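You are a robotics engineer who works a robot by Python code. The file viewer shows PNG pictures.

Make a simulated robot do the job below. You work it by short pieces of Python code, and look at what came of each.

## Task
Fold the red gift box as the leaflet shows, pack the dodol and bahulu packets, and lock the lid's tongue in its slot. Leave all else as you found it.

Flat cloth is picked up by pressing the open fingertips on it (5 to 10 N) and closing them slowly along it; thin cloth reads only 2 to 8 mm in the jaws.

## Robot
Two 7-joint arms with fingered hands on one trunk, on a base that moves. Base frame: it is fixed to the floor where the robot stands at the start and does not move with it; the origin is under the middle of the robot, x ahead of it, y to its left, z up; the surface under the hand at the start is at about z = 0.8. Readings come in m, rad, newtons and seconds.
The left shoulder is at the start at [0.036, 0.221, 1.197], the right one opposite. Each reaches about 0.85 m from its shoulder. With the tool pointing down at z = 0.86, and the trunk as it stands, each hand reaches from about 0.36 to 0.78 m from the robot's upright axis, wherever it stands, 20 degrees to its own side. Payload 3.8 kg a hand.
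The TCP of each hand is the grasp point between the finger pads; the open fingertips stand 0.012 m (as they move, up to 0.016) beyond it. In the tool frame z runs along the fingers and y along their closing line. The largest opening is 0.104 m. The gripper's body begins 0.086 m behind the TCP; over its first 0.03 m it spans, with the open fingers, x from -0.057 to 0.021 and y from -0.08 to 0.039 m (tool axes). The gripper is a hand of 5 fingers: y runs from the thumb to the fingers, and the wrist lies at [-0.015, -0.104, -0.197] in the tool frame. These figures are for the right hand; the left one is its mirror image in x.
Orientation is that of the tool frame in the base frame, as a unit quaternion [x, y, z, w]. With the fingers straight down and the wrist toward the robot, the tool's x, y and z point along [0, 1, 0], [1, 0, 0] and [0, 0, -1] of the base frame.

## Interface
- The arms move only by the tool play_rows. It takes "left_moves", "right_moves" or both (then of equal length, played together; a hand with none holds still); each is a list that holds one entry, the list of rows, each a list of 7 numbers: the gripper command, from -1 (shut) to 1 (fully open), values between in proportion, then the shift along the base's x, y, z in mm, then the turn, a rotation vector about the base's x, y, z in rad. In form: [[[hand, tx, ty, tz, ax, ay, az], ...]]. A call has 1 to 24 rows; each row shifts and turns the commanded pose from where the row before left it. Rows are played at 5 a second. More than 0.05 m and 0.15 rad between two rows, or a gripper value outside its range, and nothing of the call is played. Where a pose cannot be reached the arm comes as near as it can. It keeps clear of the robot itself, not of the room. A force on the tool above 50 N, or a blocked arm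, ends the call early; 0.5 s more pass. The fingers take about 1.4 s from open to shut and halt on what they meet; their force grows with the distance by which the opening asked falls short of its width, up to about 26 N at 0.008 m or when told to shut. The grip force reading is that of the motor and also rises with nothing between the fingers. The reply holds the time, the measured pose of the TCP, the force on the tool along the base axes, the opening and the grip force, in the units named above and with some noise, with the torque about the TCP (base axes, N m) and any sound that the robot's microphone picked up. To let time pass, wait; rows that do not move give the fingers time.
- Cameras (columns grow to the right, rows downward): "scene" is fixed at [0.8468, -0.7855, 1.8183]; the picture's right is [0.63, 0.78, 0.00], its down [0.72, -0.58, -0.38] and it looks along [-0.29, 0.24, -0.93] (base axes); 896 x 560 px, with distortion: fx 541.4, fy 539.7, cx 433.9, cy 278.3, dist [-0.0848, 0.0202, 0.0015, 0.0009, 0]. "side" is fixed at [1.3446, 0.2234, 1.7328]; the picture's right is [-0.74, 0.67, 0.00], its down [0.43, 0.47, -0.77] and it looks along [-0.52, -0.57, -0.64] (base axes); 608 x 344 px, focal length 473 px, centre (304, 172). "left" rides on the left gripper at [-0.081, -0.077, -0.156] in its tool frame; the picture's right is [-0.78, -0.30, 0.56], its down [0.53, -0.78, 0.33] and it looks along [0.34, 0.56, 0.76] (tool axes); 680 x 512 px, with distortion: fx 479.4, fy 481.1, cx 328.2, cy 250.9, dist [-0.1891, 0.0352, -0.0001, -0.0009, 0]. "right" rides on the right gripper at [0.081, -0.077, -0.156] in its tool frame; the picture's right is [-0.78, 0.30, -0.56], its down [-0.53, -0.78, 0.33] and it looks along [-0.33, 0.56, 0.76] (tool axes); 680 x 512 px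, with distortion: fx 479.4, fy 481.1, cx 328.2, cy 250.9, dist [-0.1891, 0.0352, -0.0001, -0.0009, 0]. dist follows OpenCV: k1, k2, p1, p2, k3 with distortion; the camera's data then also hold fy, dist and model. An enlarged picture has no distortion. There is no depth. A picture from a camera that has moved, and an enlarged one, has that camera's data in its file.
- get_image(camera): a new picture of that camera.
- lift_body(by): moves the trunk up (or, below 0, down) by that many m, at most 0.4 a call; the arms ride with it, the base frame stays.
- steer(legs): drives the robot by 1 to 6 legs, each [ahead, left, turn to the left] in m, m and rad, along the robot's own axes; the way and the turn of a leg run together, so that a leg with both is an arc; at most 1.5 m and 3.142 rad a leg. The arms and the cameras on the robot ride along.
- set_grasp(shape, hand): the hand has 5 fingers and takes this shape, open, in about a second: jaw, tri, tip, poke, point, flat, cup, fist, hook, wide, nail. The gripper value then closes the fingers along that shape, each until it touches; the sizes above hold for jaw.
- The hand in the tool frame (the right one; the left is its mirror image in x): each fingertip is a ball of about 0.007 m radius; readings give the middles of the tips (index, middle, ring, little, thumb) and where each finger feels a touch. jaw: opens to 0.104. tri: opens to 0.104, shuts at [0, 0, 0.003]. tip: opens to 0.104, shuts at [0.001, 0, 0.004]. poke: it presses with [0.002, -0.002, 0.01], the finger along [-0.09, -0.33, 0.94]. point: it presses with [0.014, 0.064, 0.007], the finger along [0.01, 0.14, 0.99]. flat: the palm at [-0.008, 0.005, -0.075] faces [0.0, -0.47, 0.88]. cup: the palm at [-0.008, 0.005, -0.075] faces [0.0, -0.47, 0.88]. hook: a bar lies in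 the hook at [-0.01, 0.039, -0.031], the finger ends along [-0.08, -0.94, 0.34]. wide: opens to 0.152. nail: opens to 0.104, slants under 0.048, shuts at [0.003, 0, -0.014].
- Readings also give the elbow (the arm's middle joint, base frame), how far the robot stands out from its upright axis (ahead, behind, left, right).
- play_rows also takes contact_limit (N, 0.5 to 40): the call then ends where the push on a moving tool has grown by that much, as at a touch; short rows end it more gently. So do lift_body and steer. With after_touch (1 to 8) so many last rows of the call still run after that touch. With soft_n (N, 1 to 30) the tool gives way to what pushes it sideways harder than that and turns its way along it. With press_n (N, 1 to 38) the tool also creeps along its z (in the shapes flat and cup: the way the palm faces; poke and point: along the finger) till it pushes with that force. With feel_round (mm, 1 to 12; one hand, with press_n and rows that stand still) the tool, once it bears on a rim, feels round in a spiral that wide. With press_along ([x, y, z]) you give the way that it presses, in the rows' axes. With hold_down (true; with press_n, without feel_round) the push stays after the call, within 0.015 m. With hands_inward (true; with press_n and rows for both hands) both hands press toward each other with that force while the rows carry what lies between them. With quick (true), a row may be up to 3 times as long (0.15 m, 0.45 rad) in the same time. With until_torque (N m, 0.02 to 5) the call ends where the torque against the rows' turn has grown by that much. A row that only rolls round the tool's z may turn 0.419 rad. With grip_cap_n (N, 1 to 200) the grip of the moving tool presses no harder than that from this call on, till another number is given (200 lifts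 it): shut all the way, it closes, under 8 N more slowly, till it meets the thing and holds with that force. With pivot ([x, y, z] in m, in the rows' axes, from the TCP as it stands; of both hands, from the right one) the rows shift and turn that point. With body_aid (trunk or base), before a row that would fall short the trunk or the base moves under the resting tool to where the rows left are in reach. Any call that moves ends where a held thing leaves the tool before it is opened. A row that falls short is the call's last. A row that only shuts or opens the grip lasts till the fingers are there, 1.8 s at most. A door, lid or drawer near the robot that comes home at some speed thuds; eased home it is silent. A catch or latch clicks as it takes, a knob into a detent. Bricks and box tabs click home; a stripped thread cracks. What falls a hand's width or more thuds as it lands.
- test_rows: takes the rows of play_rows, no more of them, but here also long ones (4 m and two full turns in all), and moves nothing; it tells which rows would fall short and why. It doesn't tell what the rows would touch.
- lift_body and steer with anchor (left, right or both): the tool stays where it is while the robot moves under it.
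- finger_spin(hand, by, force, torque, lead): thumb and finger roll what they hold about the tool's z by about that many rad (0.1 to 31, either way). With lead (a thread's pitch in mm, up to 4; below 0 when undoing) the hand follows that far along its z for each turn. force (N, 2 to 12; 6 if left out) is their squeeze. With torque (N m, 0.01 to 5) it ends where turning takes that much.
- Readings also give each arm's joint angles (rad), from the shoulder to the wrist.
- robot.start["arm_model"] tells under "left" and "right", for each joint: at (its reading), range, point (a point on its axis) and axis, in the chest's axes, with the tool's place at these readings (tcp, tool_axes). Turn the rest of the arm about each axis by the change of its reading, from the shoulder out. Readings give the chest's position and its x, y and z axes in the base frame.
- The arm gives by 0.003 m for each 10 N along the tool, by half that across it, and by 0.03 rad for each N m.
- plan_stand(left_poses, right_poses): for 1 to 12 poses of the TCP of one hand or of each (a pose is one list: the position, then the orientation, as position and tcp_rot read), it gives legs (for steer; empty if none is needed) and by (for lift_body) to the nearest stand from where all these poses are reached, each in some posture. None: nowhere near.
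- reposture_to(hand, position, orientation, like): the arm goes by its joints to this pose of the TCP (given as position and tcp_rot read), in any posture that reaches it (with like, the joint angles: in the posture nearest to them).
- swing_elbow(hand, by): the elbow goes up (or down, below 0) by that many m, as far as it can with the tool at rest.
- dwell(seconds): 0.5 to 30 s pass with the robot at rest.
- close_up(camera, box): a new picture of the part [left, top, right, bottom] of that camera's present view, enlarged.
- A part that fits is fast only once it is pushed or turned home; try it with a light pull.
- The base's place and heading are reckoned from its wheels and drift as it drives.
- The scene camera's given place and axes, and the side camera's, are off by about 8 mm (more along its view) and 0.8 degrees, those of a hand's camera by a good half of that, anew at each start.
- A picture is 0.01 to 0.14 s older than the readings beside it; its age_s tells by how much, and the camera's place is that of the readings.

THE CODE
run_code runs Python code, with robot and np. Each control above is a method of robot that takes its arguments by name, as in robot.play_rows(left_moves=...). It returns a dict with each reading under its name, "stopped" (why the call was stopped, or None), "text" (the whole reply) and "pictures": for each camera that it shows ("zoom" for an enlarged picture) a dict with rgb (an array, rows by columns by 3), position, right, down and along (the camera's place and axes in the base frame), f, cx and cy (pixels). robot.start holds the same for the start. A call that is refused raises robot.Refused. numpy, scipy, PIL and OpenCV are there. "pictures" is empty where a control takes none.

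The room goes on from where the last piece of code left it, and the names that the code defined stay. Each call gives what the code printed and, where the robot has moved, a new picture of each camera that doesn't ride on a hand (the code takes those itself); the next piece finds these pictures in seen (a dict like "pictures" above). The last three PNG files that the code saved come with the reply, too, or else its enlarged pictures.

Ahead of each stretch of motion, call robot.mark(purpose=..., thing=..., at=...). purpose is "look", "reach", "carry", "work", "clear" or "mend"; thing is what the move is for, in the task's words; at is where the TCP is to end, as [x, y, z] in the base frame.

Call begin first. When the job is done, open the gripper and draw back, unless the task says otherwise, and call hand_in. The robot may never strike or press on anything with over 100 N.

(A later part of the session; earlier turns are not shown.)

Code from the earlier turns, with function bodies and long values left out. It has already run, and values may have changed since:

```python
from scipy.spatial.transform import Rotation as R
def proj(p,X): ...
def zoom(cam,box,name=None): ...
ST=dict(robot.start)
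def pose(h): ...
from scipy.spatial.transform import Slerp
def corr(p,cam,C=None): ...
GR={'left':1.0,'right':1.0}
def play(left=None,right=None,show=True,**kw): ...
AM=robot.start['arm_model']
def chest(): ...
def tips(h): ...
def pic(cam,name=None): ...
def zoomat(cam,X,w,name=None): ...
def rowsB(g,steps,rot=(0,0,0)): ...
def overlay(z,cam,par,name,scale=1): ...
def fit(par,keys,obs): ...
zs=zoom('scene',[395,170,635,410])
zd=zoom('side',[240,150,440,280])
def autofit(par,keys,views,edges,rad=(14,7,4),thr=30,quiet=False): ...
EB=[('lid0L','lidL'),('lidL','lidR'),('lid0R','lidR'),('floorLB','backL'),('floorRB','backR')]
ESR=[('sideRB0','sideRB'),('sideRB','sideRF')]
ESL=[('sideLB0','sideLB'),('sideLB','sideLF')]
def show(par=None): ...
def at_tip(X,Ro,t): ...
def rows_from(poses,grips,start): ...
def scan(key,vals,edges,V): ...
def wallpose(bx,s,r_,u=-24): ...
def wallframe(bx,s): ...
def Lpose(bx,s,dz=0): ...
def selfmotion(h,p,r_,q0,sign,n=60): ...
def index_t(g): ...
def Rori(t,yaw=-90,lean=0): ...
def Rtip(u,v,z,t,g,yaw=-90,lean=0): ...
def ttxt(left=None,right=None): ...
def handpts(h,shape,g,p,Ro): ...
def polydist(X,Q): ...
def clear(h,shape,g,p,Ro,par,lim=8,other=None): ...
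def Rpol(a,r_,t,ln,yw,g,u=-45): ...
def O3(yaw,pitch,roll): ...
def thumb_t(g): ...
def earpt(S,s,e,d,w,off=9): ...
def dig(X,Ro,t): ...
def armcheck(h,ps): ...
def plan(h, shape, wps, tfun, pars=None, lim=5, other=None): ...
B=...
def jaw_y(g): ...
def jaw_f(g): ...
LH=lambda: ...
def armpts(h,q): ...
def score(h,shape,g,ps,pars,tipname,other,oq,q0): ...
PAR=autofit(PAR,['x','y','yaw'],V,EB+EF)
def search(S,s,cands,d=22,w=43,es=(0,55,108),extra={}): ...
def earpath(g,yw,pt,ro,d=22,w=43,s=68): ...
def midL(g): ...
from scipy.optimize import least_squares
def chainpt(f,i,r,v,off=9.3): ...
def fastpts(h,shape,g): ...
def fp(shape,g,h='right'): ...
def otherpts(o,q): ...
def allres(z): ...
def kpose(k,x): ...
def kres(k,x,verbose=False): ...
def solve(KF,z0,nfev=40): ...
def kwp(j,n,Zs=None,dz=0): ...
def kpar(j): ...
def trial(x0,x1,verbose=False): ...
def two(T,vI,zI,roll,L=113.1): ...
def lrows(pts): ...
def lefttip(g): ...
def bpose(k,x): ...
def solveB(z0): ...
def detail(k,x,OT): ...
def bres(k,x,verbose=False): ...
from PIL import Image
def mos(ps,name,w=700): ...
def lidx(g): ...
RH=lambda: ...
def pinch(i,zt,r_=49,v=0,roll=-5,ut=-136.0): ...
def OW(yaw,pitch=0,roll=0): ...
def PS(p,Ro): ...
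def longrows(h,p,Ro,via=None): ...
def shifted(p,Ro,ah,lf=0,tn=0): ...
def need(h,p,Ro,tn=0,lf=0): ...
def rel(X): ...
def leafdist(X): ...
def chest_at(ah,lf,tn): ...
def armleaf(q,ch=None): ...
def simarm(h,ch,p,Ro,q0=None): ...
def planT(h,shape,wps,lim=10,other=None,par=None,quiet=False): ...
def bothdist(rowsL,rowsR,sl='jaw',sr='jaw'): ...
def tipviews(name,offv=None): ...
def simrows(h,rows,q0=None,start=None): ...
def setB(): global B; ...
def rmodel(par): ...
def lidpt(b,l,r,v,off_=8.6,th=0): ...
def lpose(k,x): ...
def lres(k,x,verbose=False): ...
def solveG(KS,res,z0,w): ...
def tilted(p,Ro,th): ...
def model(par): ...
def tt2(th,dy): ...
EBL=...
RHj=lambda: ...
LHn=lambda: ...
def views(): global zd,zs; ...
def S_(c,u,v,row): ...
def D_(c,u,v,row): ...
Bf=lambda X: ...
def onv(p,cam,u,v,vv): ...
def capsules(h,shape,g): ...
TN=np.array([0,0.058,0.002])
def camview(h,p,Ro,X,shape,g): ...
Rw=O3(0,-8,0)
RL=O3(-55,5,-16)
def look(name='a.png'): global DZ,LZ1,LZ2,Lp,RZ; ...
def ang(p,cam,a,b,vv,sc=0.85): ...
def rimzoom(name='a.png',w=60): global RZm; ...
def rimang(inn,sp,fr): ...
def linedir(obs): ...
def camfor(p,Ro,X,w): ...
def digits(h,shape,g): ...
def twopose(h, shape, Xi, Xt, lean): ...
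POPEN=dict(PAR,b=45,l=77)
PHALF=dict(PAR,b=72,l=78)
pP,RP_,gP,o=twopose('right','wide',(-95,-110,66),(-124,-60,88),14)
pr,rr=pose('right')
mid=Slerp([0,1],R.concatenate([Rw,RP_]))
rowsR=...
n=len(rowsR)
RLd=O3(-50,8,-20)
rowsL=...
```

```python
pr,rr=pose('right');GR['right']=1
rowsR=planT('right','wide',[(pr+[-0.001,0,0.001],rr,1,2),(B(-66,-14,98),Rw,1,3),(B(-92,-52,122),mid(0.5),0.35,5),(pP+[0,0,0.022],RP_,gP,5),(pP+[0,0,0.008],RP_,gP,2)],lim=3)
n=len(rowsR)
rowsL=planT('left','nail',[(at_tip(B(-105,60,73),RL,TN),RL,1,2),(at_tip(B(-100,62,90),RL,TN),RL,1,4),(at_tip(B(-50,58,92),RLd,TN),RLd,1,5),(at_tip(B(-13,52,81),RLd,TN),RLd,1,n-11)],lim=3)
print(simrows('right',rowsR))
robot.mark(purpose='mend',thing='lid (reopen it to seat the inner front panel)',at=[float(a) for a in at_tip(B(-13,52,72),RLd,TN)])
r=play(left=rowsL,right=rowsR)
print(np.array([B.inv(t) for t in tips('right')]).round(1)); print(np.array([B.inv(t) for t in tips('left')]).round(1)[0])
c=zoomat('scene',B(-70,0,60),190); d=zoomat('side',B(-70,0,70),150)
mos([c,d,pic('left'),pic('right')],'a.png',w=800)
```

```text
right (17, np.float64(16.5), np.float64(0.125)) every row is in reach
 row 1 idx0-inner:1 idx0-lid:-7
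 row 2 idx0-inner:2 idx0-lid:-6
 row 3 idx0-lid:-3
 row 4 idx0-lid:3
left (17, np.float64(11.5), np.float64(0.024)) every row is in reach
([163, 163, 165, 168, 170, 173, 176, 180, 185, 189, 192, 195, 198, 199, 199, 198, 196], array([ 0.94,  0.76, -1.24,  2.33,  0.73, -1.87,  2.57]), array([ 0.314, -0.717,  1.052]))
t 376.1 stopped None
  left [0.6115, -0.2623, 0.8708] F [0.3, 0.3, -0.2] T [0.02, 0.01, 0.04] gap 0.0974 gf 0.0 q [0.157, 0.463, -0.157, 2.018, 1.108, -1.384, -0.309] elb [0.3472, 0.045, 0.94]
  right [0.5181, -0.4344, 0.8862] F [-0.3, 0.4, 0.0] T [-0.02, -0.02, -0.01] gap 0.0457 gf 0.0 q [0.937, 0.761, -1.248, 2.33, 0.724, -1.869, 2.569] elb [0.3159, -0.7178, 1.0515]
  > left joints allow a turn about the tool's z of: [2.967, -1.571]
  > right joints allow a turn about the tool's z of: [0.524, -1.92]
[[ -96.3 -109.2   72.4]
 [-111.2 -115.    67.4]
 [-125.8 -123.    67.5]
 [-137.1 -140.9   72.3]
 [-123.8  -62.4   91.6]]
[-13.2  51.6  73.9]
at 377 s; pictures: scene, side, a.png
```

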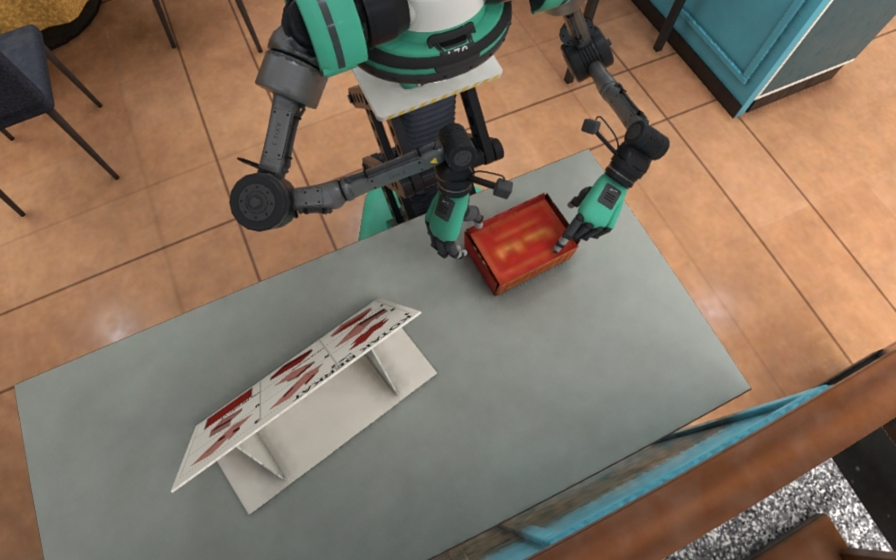

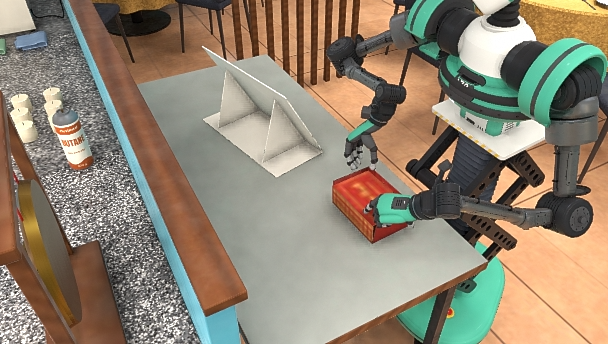

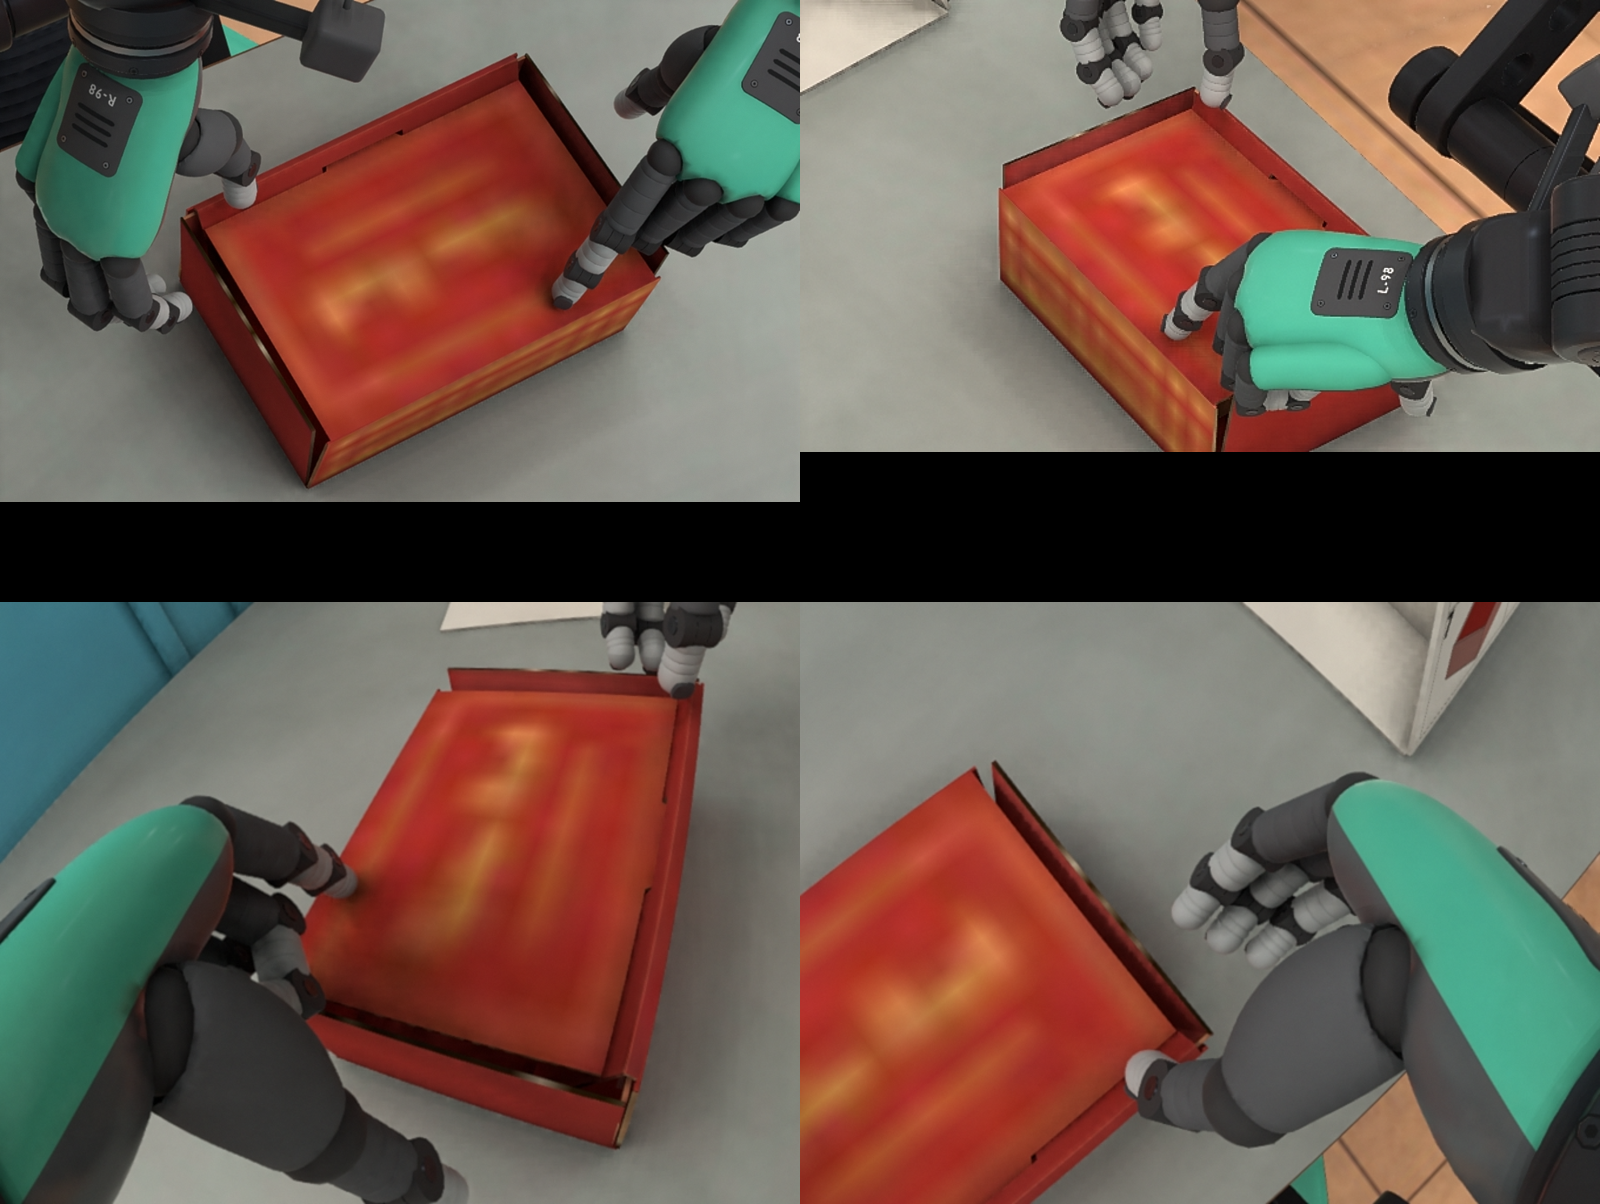

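```python
print(EB,ESL,ESR,EBL)
vs_=views(); show()
p=pic('left');u,v=proj(corr(p,'left'),B(-123,92,73))[0];RZm=zoom('left',[u-45,v-34,u+45,v+34]);im=Image.fromarray(RZm['rgb']);im.resize((1360,int(1360*im.height/im.width)),Image.BICUBIC).save('c.png')
```

```text
[('lid0L', 'lidL'), ('lidL', 'lidR'), ('lid0R', 'lidR'), ('floorLB', 'backL'), ('floorRB', 'backR')] [('sideLB0', 'sideLB'), ('sideLB', 'sideLF')] [('sideRB0', 'sideRB'), ('sideRB', 'sideRF')] [('lid0L', 'lidL'), ('lidL', 'lidR'), ('lid0R', 'lidR'), ('floorLB', 'backL'), ('floorRB', 'backR')]
at 381 s; pictures: a.png, b.png, c.png
```

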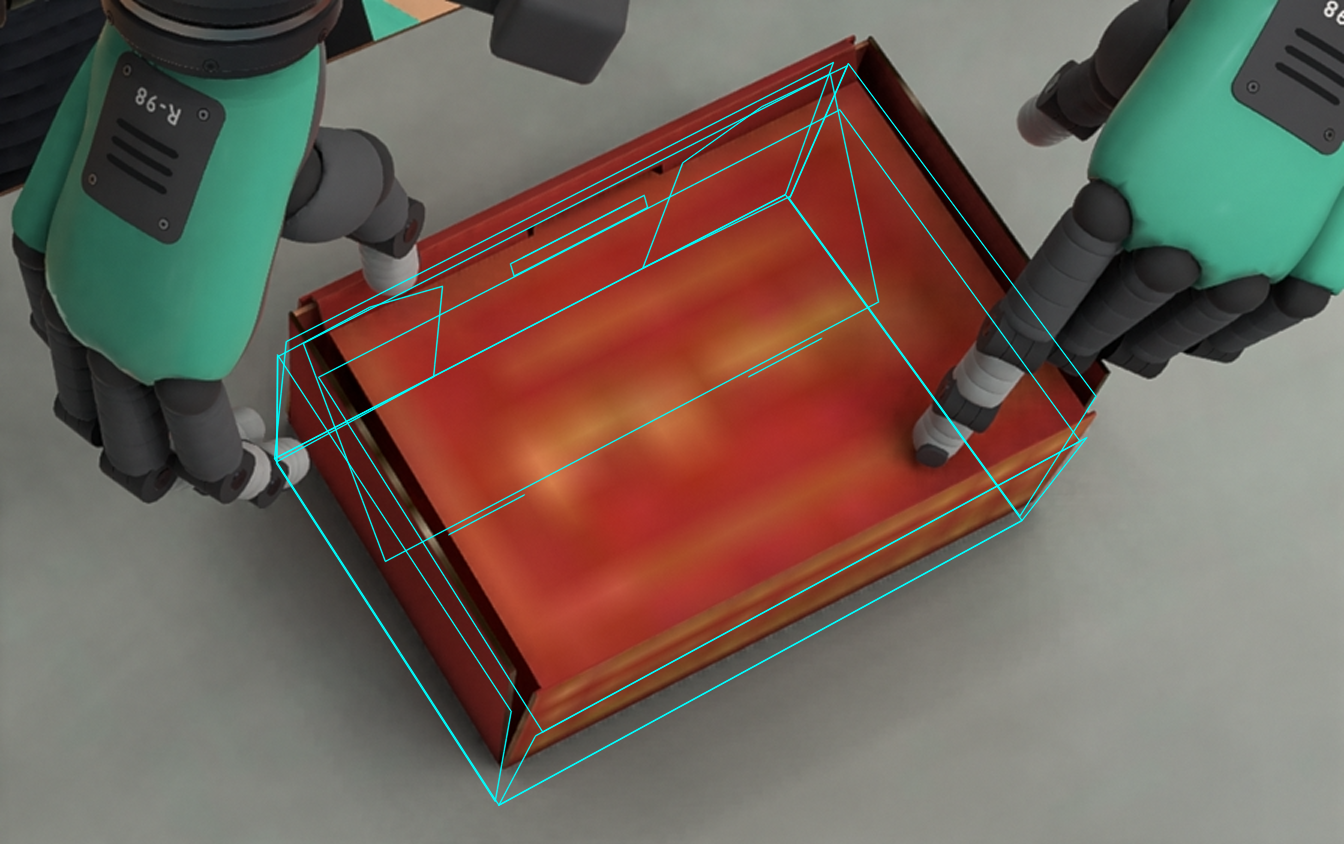

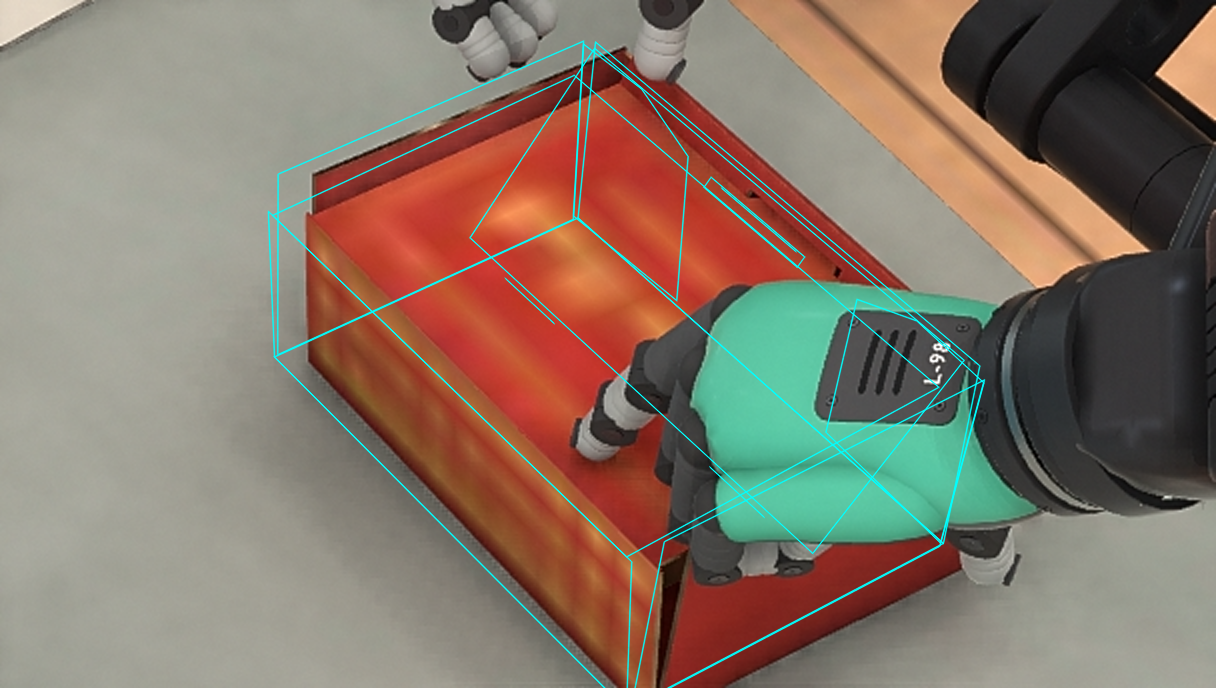

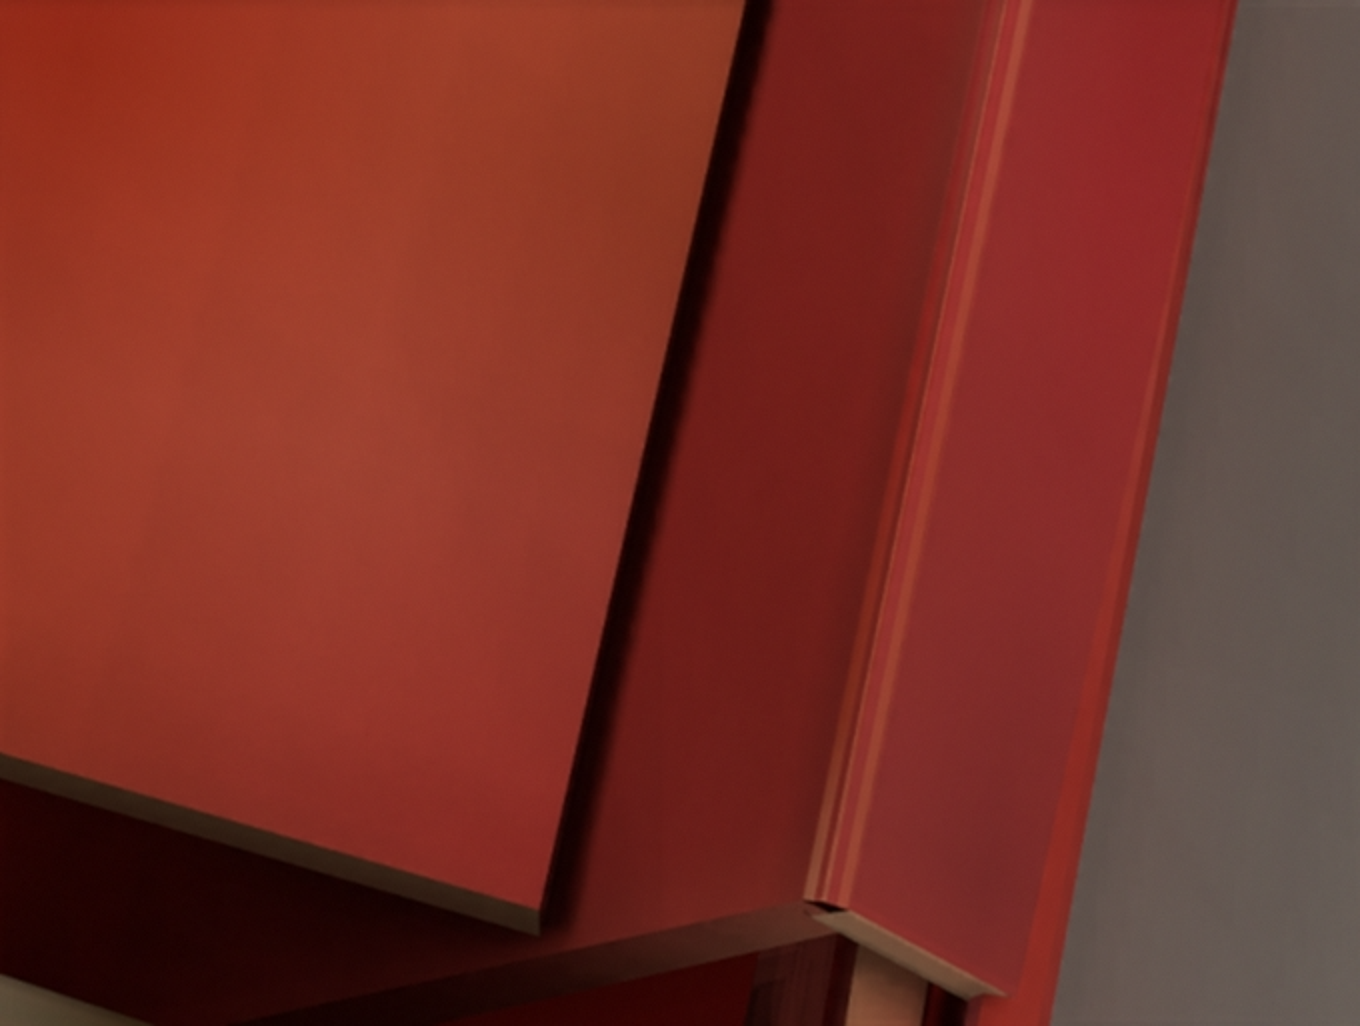

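```python
eu,ev=B.ax();d=-0.008*eu+0.008*ev
P1=dict(PAR,x=PAR['x']+d[0],y=PAR['y']+d[1],i=143,b=87,l=91)
EALL=[('floorLB','floorRB'),('floorRB','backR'),('floorLB','backL'),('floorRB','floorRF'),('frontL','frontR'),('sideLB','sideLF'),('sideRB','sideRF')]
ob=[(corr(zs,'scene'),'floorRB',503/1.5,768/1.5),(corr(zs,'scene'),'frontR',299/1.5,298/1.5),(corr(zs,'scene'),'frontL',854/1.5,37/1.5),(corr(zs,'scene'),'sideRF',291/1.5,314/1.5),(corr(zs,'scene'),'sideLF',870/1.5,39/1.5),(corr(zs,'scene'),'backL',1093/1.5,413/1.5),(corr(zs,'scene'),'backR',536/1.5,690/1.5),(corr(zs,'scene'),'sideRB',514/1.5,672/1.5),
(corr(zd,'side'),'floorRB',309/2,361/2),(corr(zd,'side'),'backR',307/2,214/2),(corr(zd,'side'),'sideRB',313/2,175/2),(corr(zd,'side'),'sideRF',622/2,49/2),(corr(zd,'side'),'backL',660/2,570/2)]
def fitpts(par,keys,ob):
    def f(x):
        p=dict(par);p.update(zip(keys,x));N,_=model(p);return np.concatenate([proj(q,N[n])[0]-[u,v] for q,n,u,v in ob])
    s=least_squares(f,[par[k] for k in keys],x_scale=[0.001 if k in 'xy' else 1 for k in keys],loss='soft_l1');p=dict(par);p.update(zip(keys,map(float,s.x)));print({k:round(p[k],4) for k in keys},s.fun.round(1));return p
PAR=fitpts(P1,['x','y','yaw','sL','sR','f','b'],ob);setB();show()
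print(np.array([B.inv(t) for t in tips('right')]).round(1)); print(np.array([B.inv(t) for t in tips('left')]).round(1)[0])
print('inner',ang(RZm,'left',(806,902),(262,1020),91,0.5),'spine',ang(RZm,'left',(1006,993),(850,910),91,0.5))
```

```text
{'x': 0.6422, 'y': -0.3585, 'yaw': -11.1667, 'sL': 86.6922, 'sR': 86.6279, 'f': 89.4681, 'b': 86.8863} [-0.4  0.2  1.   0.1  0.2 -1.2  0.5 -0.2 -0.1 -0.1  1.3 -1.3 -0.1  1.5
 -0.2  0.4 -0.6 -1.4 -0.1 -1.8 -0.3 -0.1  0.6 -0.9  0.1 -1.2]
[[ -86.8 -118.6   72.4]
 [-101.5 -124.9   67.4]
 [-115.9 -133.3   67.5]
 [-126.7 -151.4   72.3]
 [-115.5  -72.6   91.6]]
[-8.2 44.4 73.9]
inner (array([-124.3,   91. ,   74.4]), array([-111.4,   91. ,   51.6]), -60.5) spine (array([-128.7,   91. ,   72.4]), array([-125.2,   91. ,   74.8]), 34.4)
at 381 s; pictures: a.png, b.png
```

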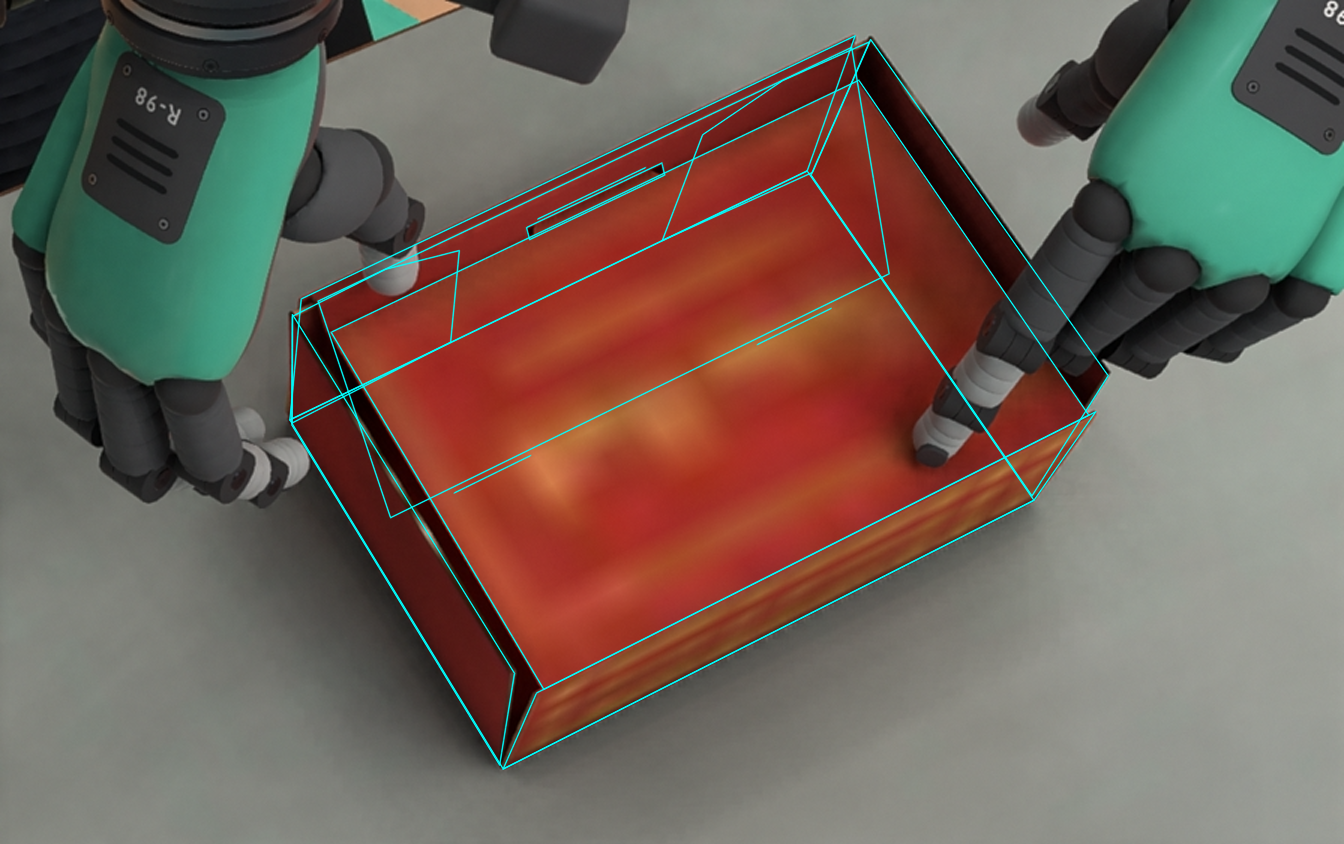

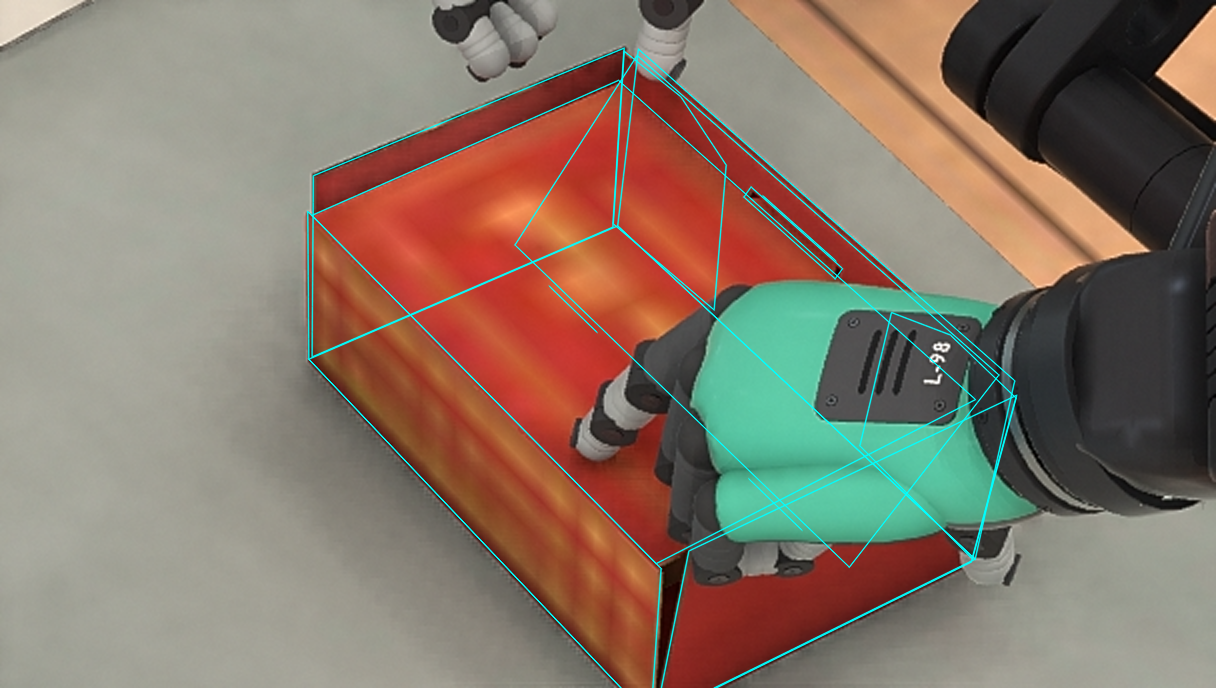

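```python
PAR['i']=150
robot.mark(purpose='mend',thing='lid (reopen it to seat the inner front panel)',at=[float(a) for a in at_tip(B(-13,50,72),RLd,TN)])
r=play(left=rowsB(1,[(-2.5,3,0),(-2.5,3,0)]),right=rowsB(gP,[(-4.5,4.5,0),(-4.5,4.5,-1)]+[(0,0,-1.5)]*6),contact_limit=3)
print(np.array([B.inv(t) for t in tips('right')]).round(1)); print(np.array([B.inv(t) for t in tips('left')]).round(1)[0])
pr,rr=pose('right')
if ST.get('right_touch'): print(ST['right_touch'])
p=pic('right');u,v=proj(corr(p,'right'),B(-122,-70,80))[0]
mos([zoom('right',[u-100,v-75,u+100,v+75]),zoomat('side',B(-120,-60,80),70)],'a.png',w=800)
```

```text
t 383.2 stopped stopped in row 8 (right hand): the force on the tool changed by as much as was asked; the commanded pose now lies on the row's line, as far along as the tool got
  left [0.606, -0.2542, 0.8709] F [0.6, 0.2, 0.4] T [0.01, 0.02, -0.02] gap 0.0974 gf 0.0 q [0.131, 0.476, -0.138, 2.039, 1.121, -1.384, -0.316] elb [0.3435, 0.0469, 0.9407]
  right [0.5117, -0.4249, 0.8773] F [-0.9, -1.0, 2.8] T [0.08, 0.01, 0.0] gap 0.0462 gf 0.0 q [0.918, 0.735, -1.272, 2.334, 0.691, -1.876, 2.595] elb [0.3145, -0.7128, 1.0438]
  > right_touch: [-, -, -, -, [0.0005, -0.0292, 0.0086]]
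  > left joints allow a turn about the tool's z of: [2.967, -1.571]
  > right joints allow a turn about the tool's z of: [0.524, -2.269]
  > stopped in row 8 (right hand): the force on the tool changed by as much as was asked; the commanded pose now lies on the row's line, as far along as the tool got
[[ -94.7 -111.2   62.2]
 [-109.6 -116.7   58.4]
 [-124.1 -125.1   58.5]
 [-138.2 -137.4   65.6]
 [-124.6  -62.9   85.1]]
[-15.2  51.3  74.1]
[None, None, None, None, [0.0005, -0.0292, 0.0086]]
at 384 s; pictures: scene, side, a.png
```

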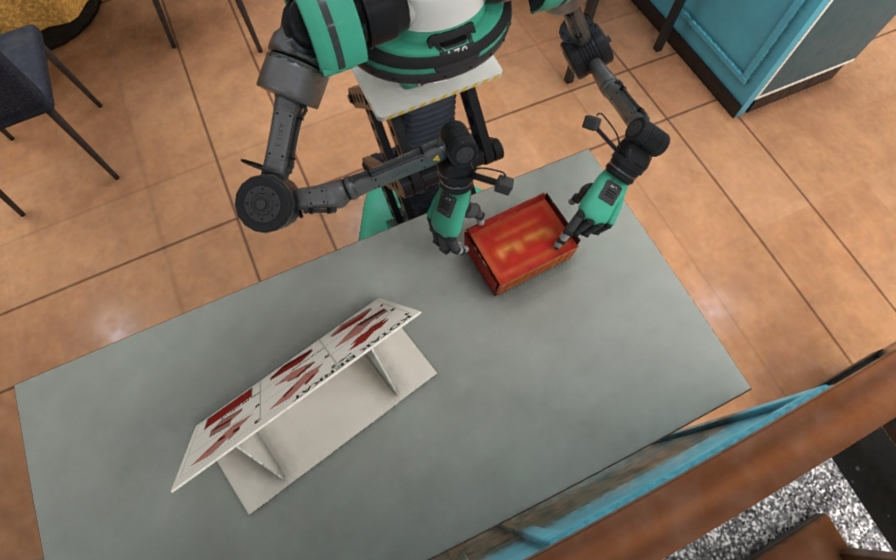

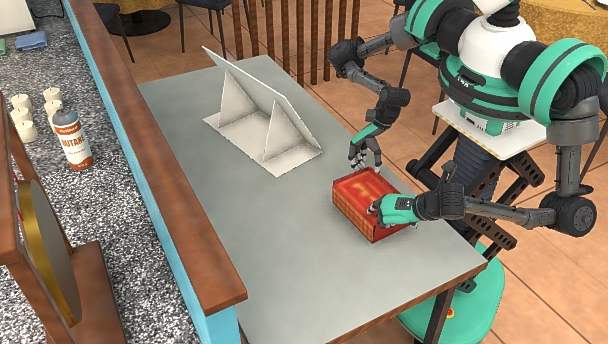

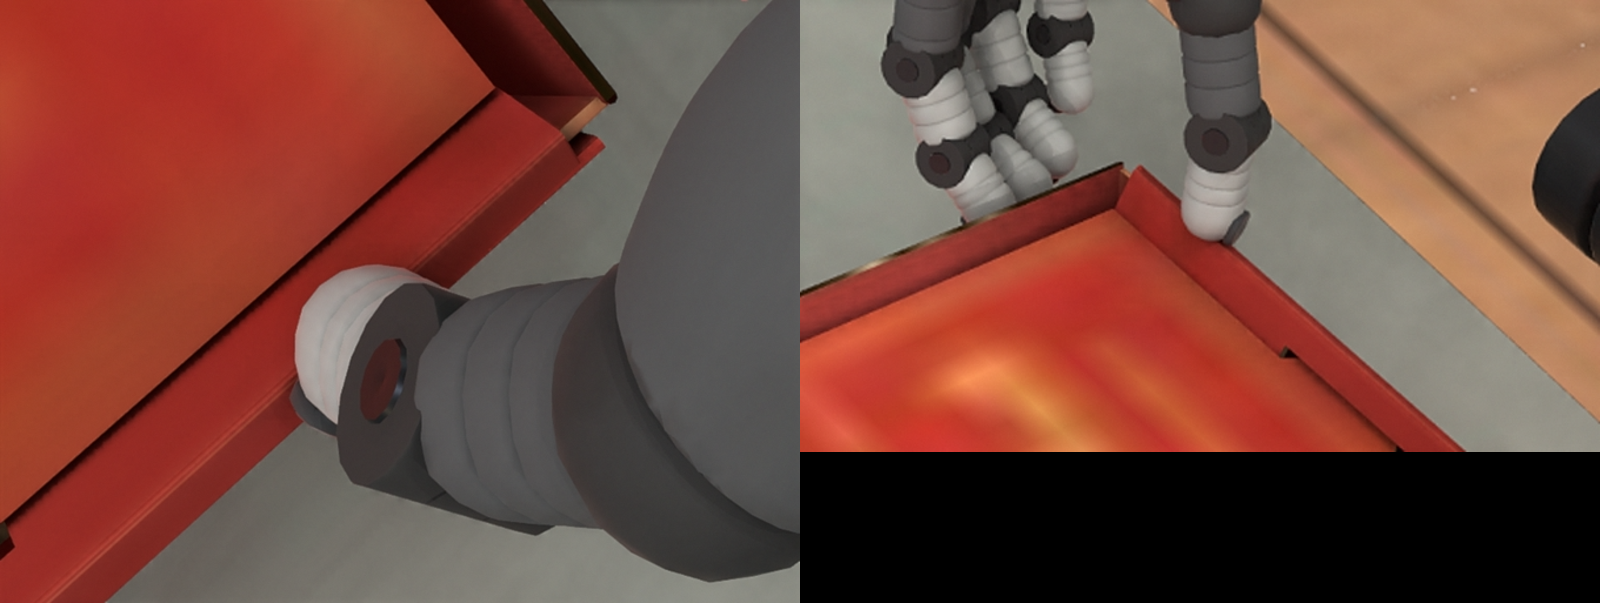

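```python
r=play(left=rowsB(1,[(0,0,0)]*3+[(1.3,0,0)]*7),press_n=14,press_along=[0,0,-1])
print(np.array([B.inv(t) for t in tips('right')]).round(1)[[0,4]]); print(np.array([B.inv(t) for t in tips('left')]).round(1)[0])
def look2(name='a.png'):
    global CZ,DZ,Lp,Rp
    CZ=zoomat('scene',B(-60,0,70),200);DZ=zoomat('side',B(-60,0,80),160);Lp=pic('left');Rp=pic('right');mos([CZ,DZ,Lp,Rp],name,w=800)
look2()
```

```text
t 387.9 stopped None
  left [0.6187, -0.2579, 0.8614] F [3.3, -0.8, 11.3] T [-0.63, -0.39, 0.16] gap 0.0975 gf 0.1 q [0.14, 0.461, -0.143, 1.986, 1.126, -1.34, -0.363] elb [0.3443, 0.0422, 0.9365]
  right [0.5113, -0.4247, 0.8768] F [-0.3, -0.5, 2.5] T [0.04, 0.01, 0.01] gap 0.047 gf 0.1 q [0.918, 0.733, -1.274, 2.332, 0.689, -1.876, 2.595] elb [0.3137, -0.713, 1.0466]
  > left_touch: [[0.0038, 0.063, 0.0058], -, -, -, -]
  > right_touch: [-, -, -, -, [0.0, -0.0285, 0.0089]]
  > left joints allow a turn about the tool's z of: [2.967, -1.745]
[[ -95.1 -111.2   61.8]
 [-124.8  -61.    84.3]]
[-1.  50.3 66.6]
at 389 s; pictures: scene, side, a.png
```

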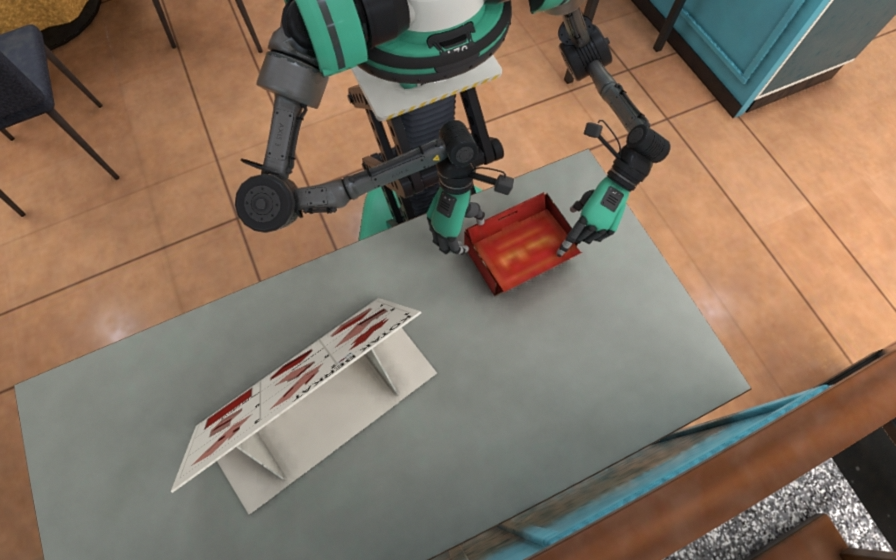

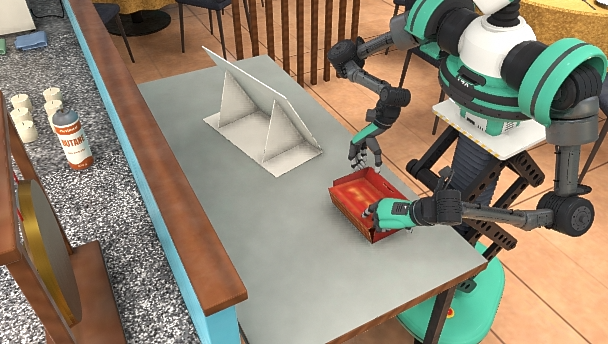

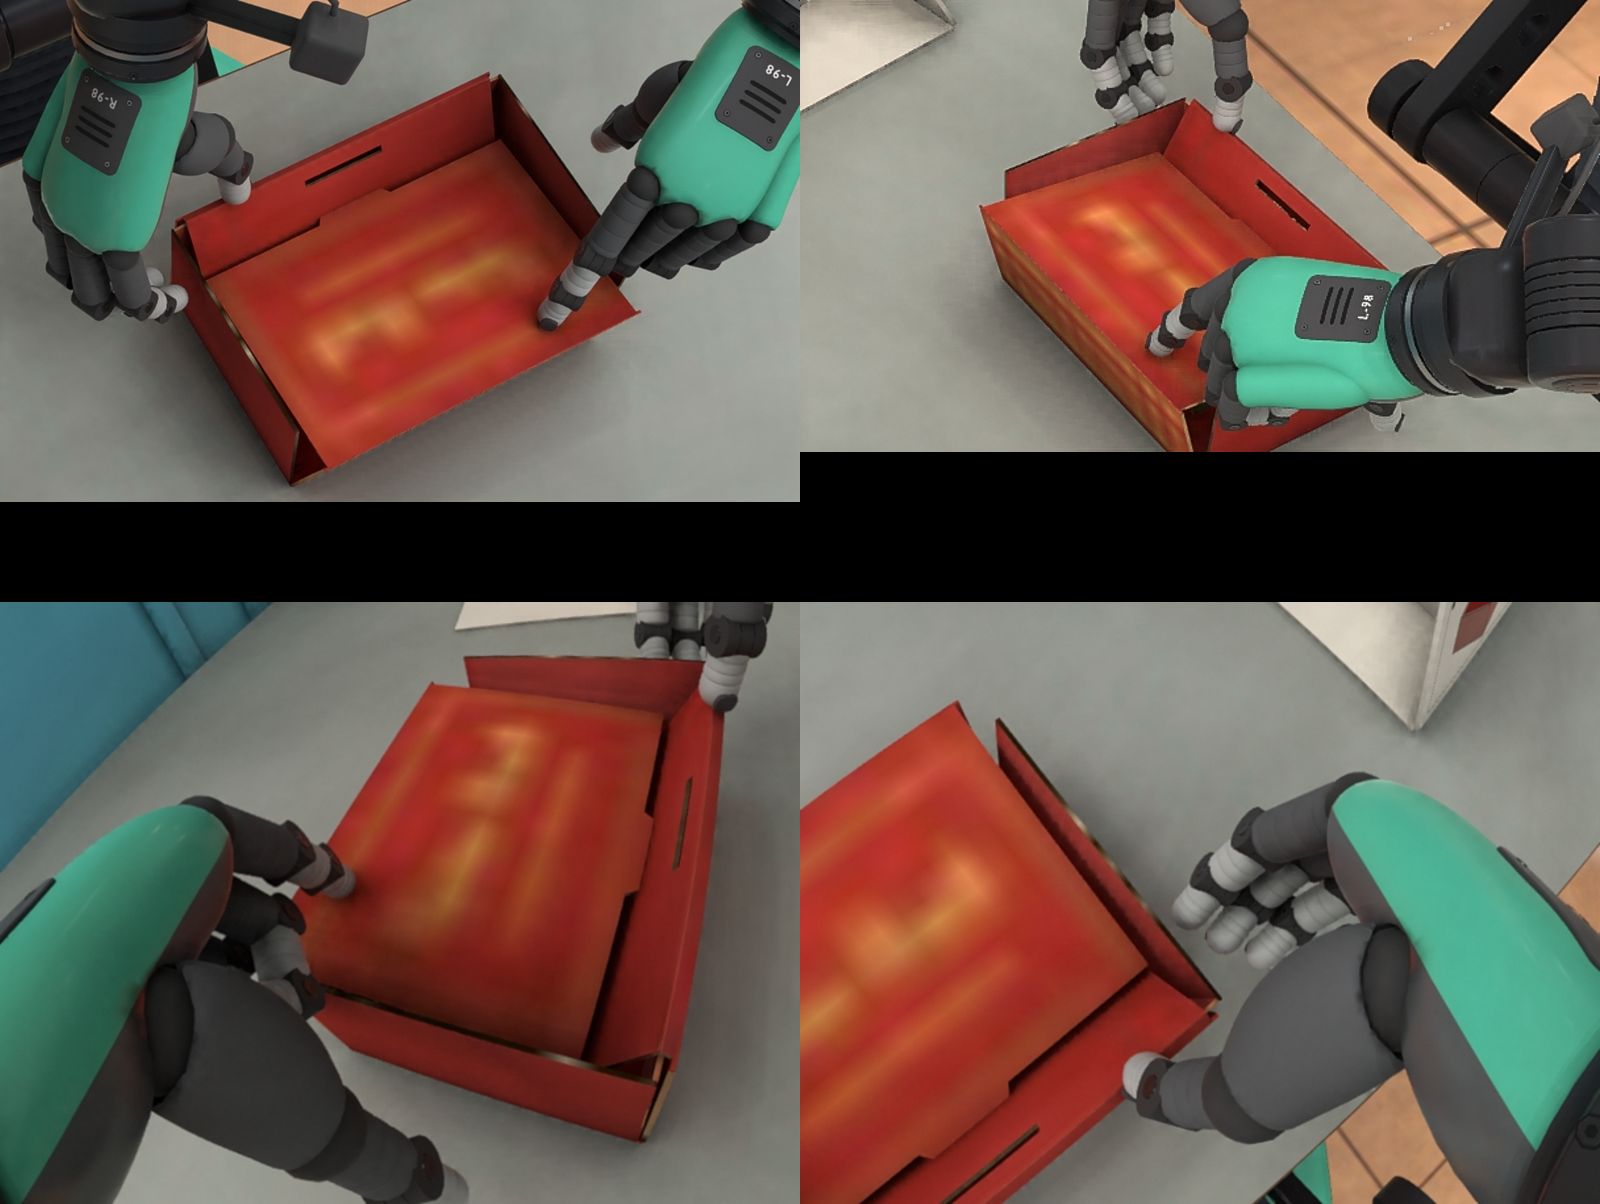

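```python
rowsL=planT('left','nail',[(at_tip(B(0,51,84),RLd,TN),RLd,1,3),(at_tip(B(-12,62,112),RLd,TN),RLd,1,3),(at_tip(B(-40,85,128),RLd,TN),RLd,1,3)],lim=3,par=dict(PAR,b=70,l=85),quiet=True)
robot.mark(purpose='mend',thing='lid (reopen it to seat the inner front panel)',at=[float(a) for a in at_tip(B(-40,85,124),RLd,TN)])
r=play(left=rowsL)
print(np.array([B.inv(t) for t in tips('right')]).round(1)[[0,4]]); print(np.array([B.inv(t) for t in tips('left')]).round(1)[0])
look2()
```

```text
left (9, np.float64(15.2), np.float64(0.003)) every row is in reach
t 393.0 stopped None
  left [0.5857, -0.217, 0.918] F [0.4, 0.2, 0.5] T [-0.02, -0.01, 0.0] gap 0.0991 gf 0.1 q [0.066, 0.559, 0.016, 2.187, 1.25, -1.48, -0.255] elb [0.3336, 0.0756, 0.9482]
  right [0.5116, -0.4247, 0.877] F [-0.5, 0.4, 1.1] T [0.03, -0.01, 0.02] gap 0.0471 gf 0.1 q [0.918, 0.735, -1.272, 2.334, 0.691, -1.878, 2.595] elb [0.3178, -0.7129, 1.0464]
  > right_touch: [-, -, -, -, [-0.001, -0.0299, 0.0081]]
  > left joints allow a turn about the tool's z of: [3.142, -1.396]
[[ -94.8 -111.1   61.9]
 [-124.7  -63.1   85.3]]
[-42.5  84.  120.9]
at 393 s; pictures: scene, side, a.png
```

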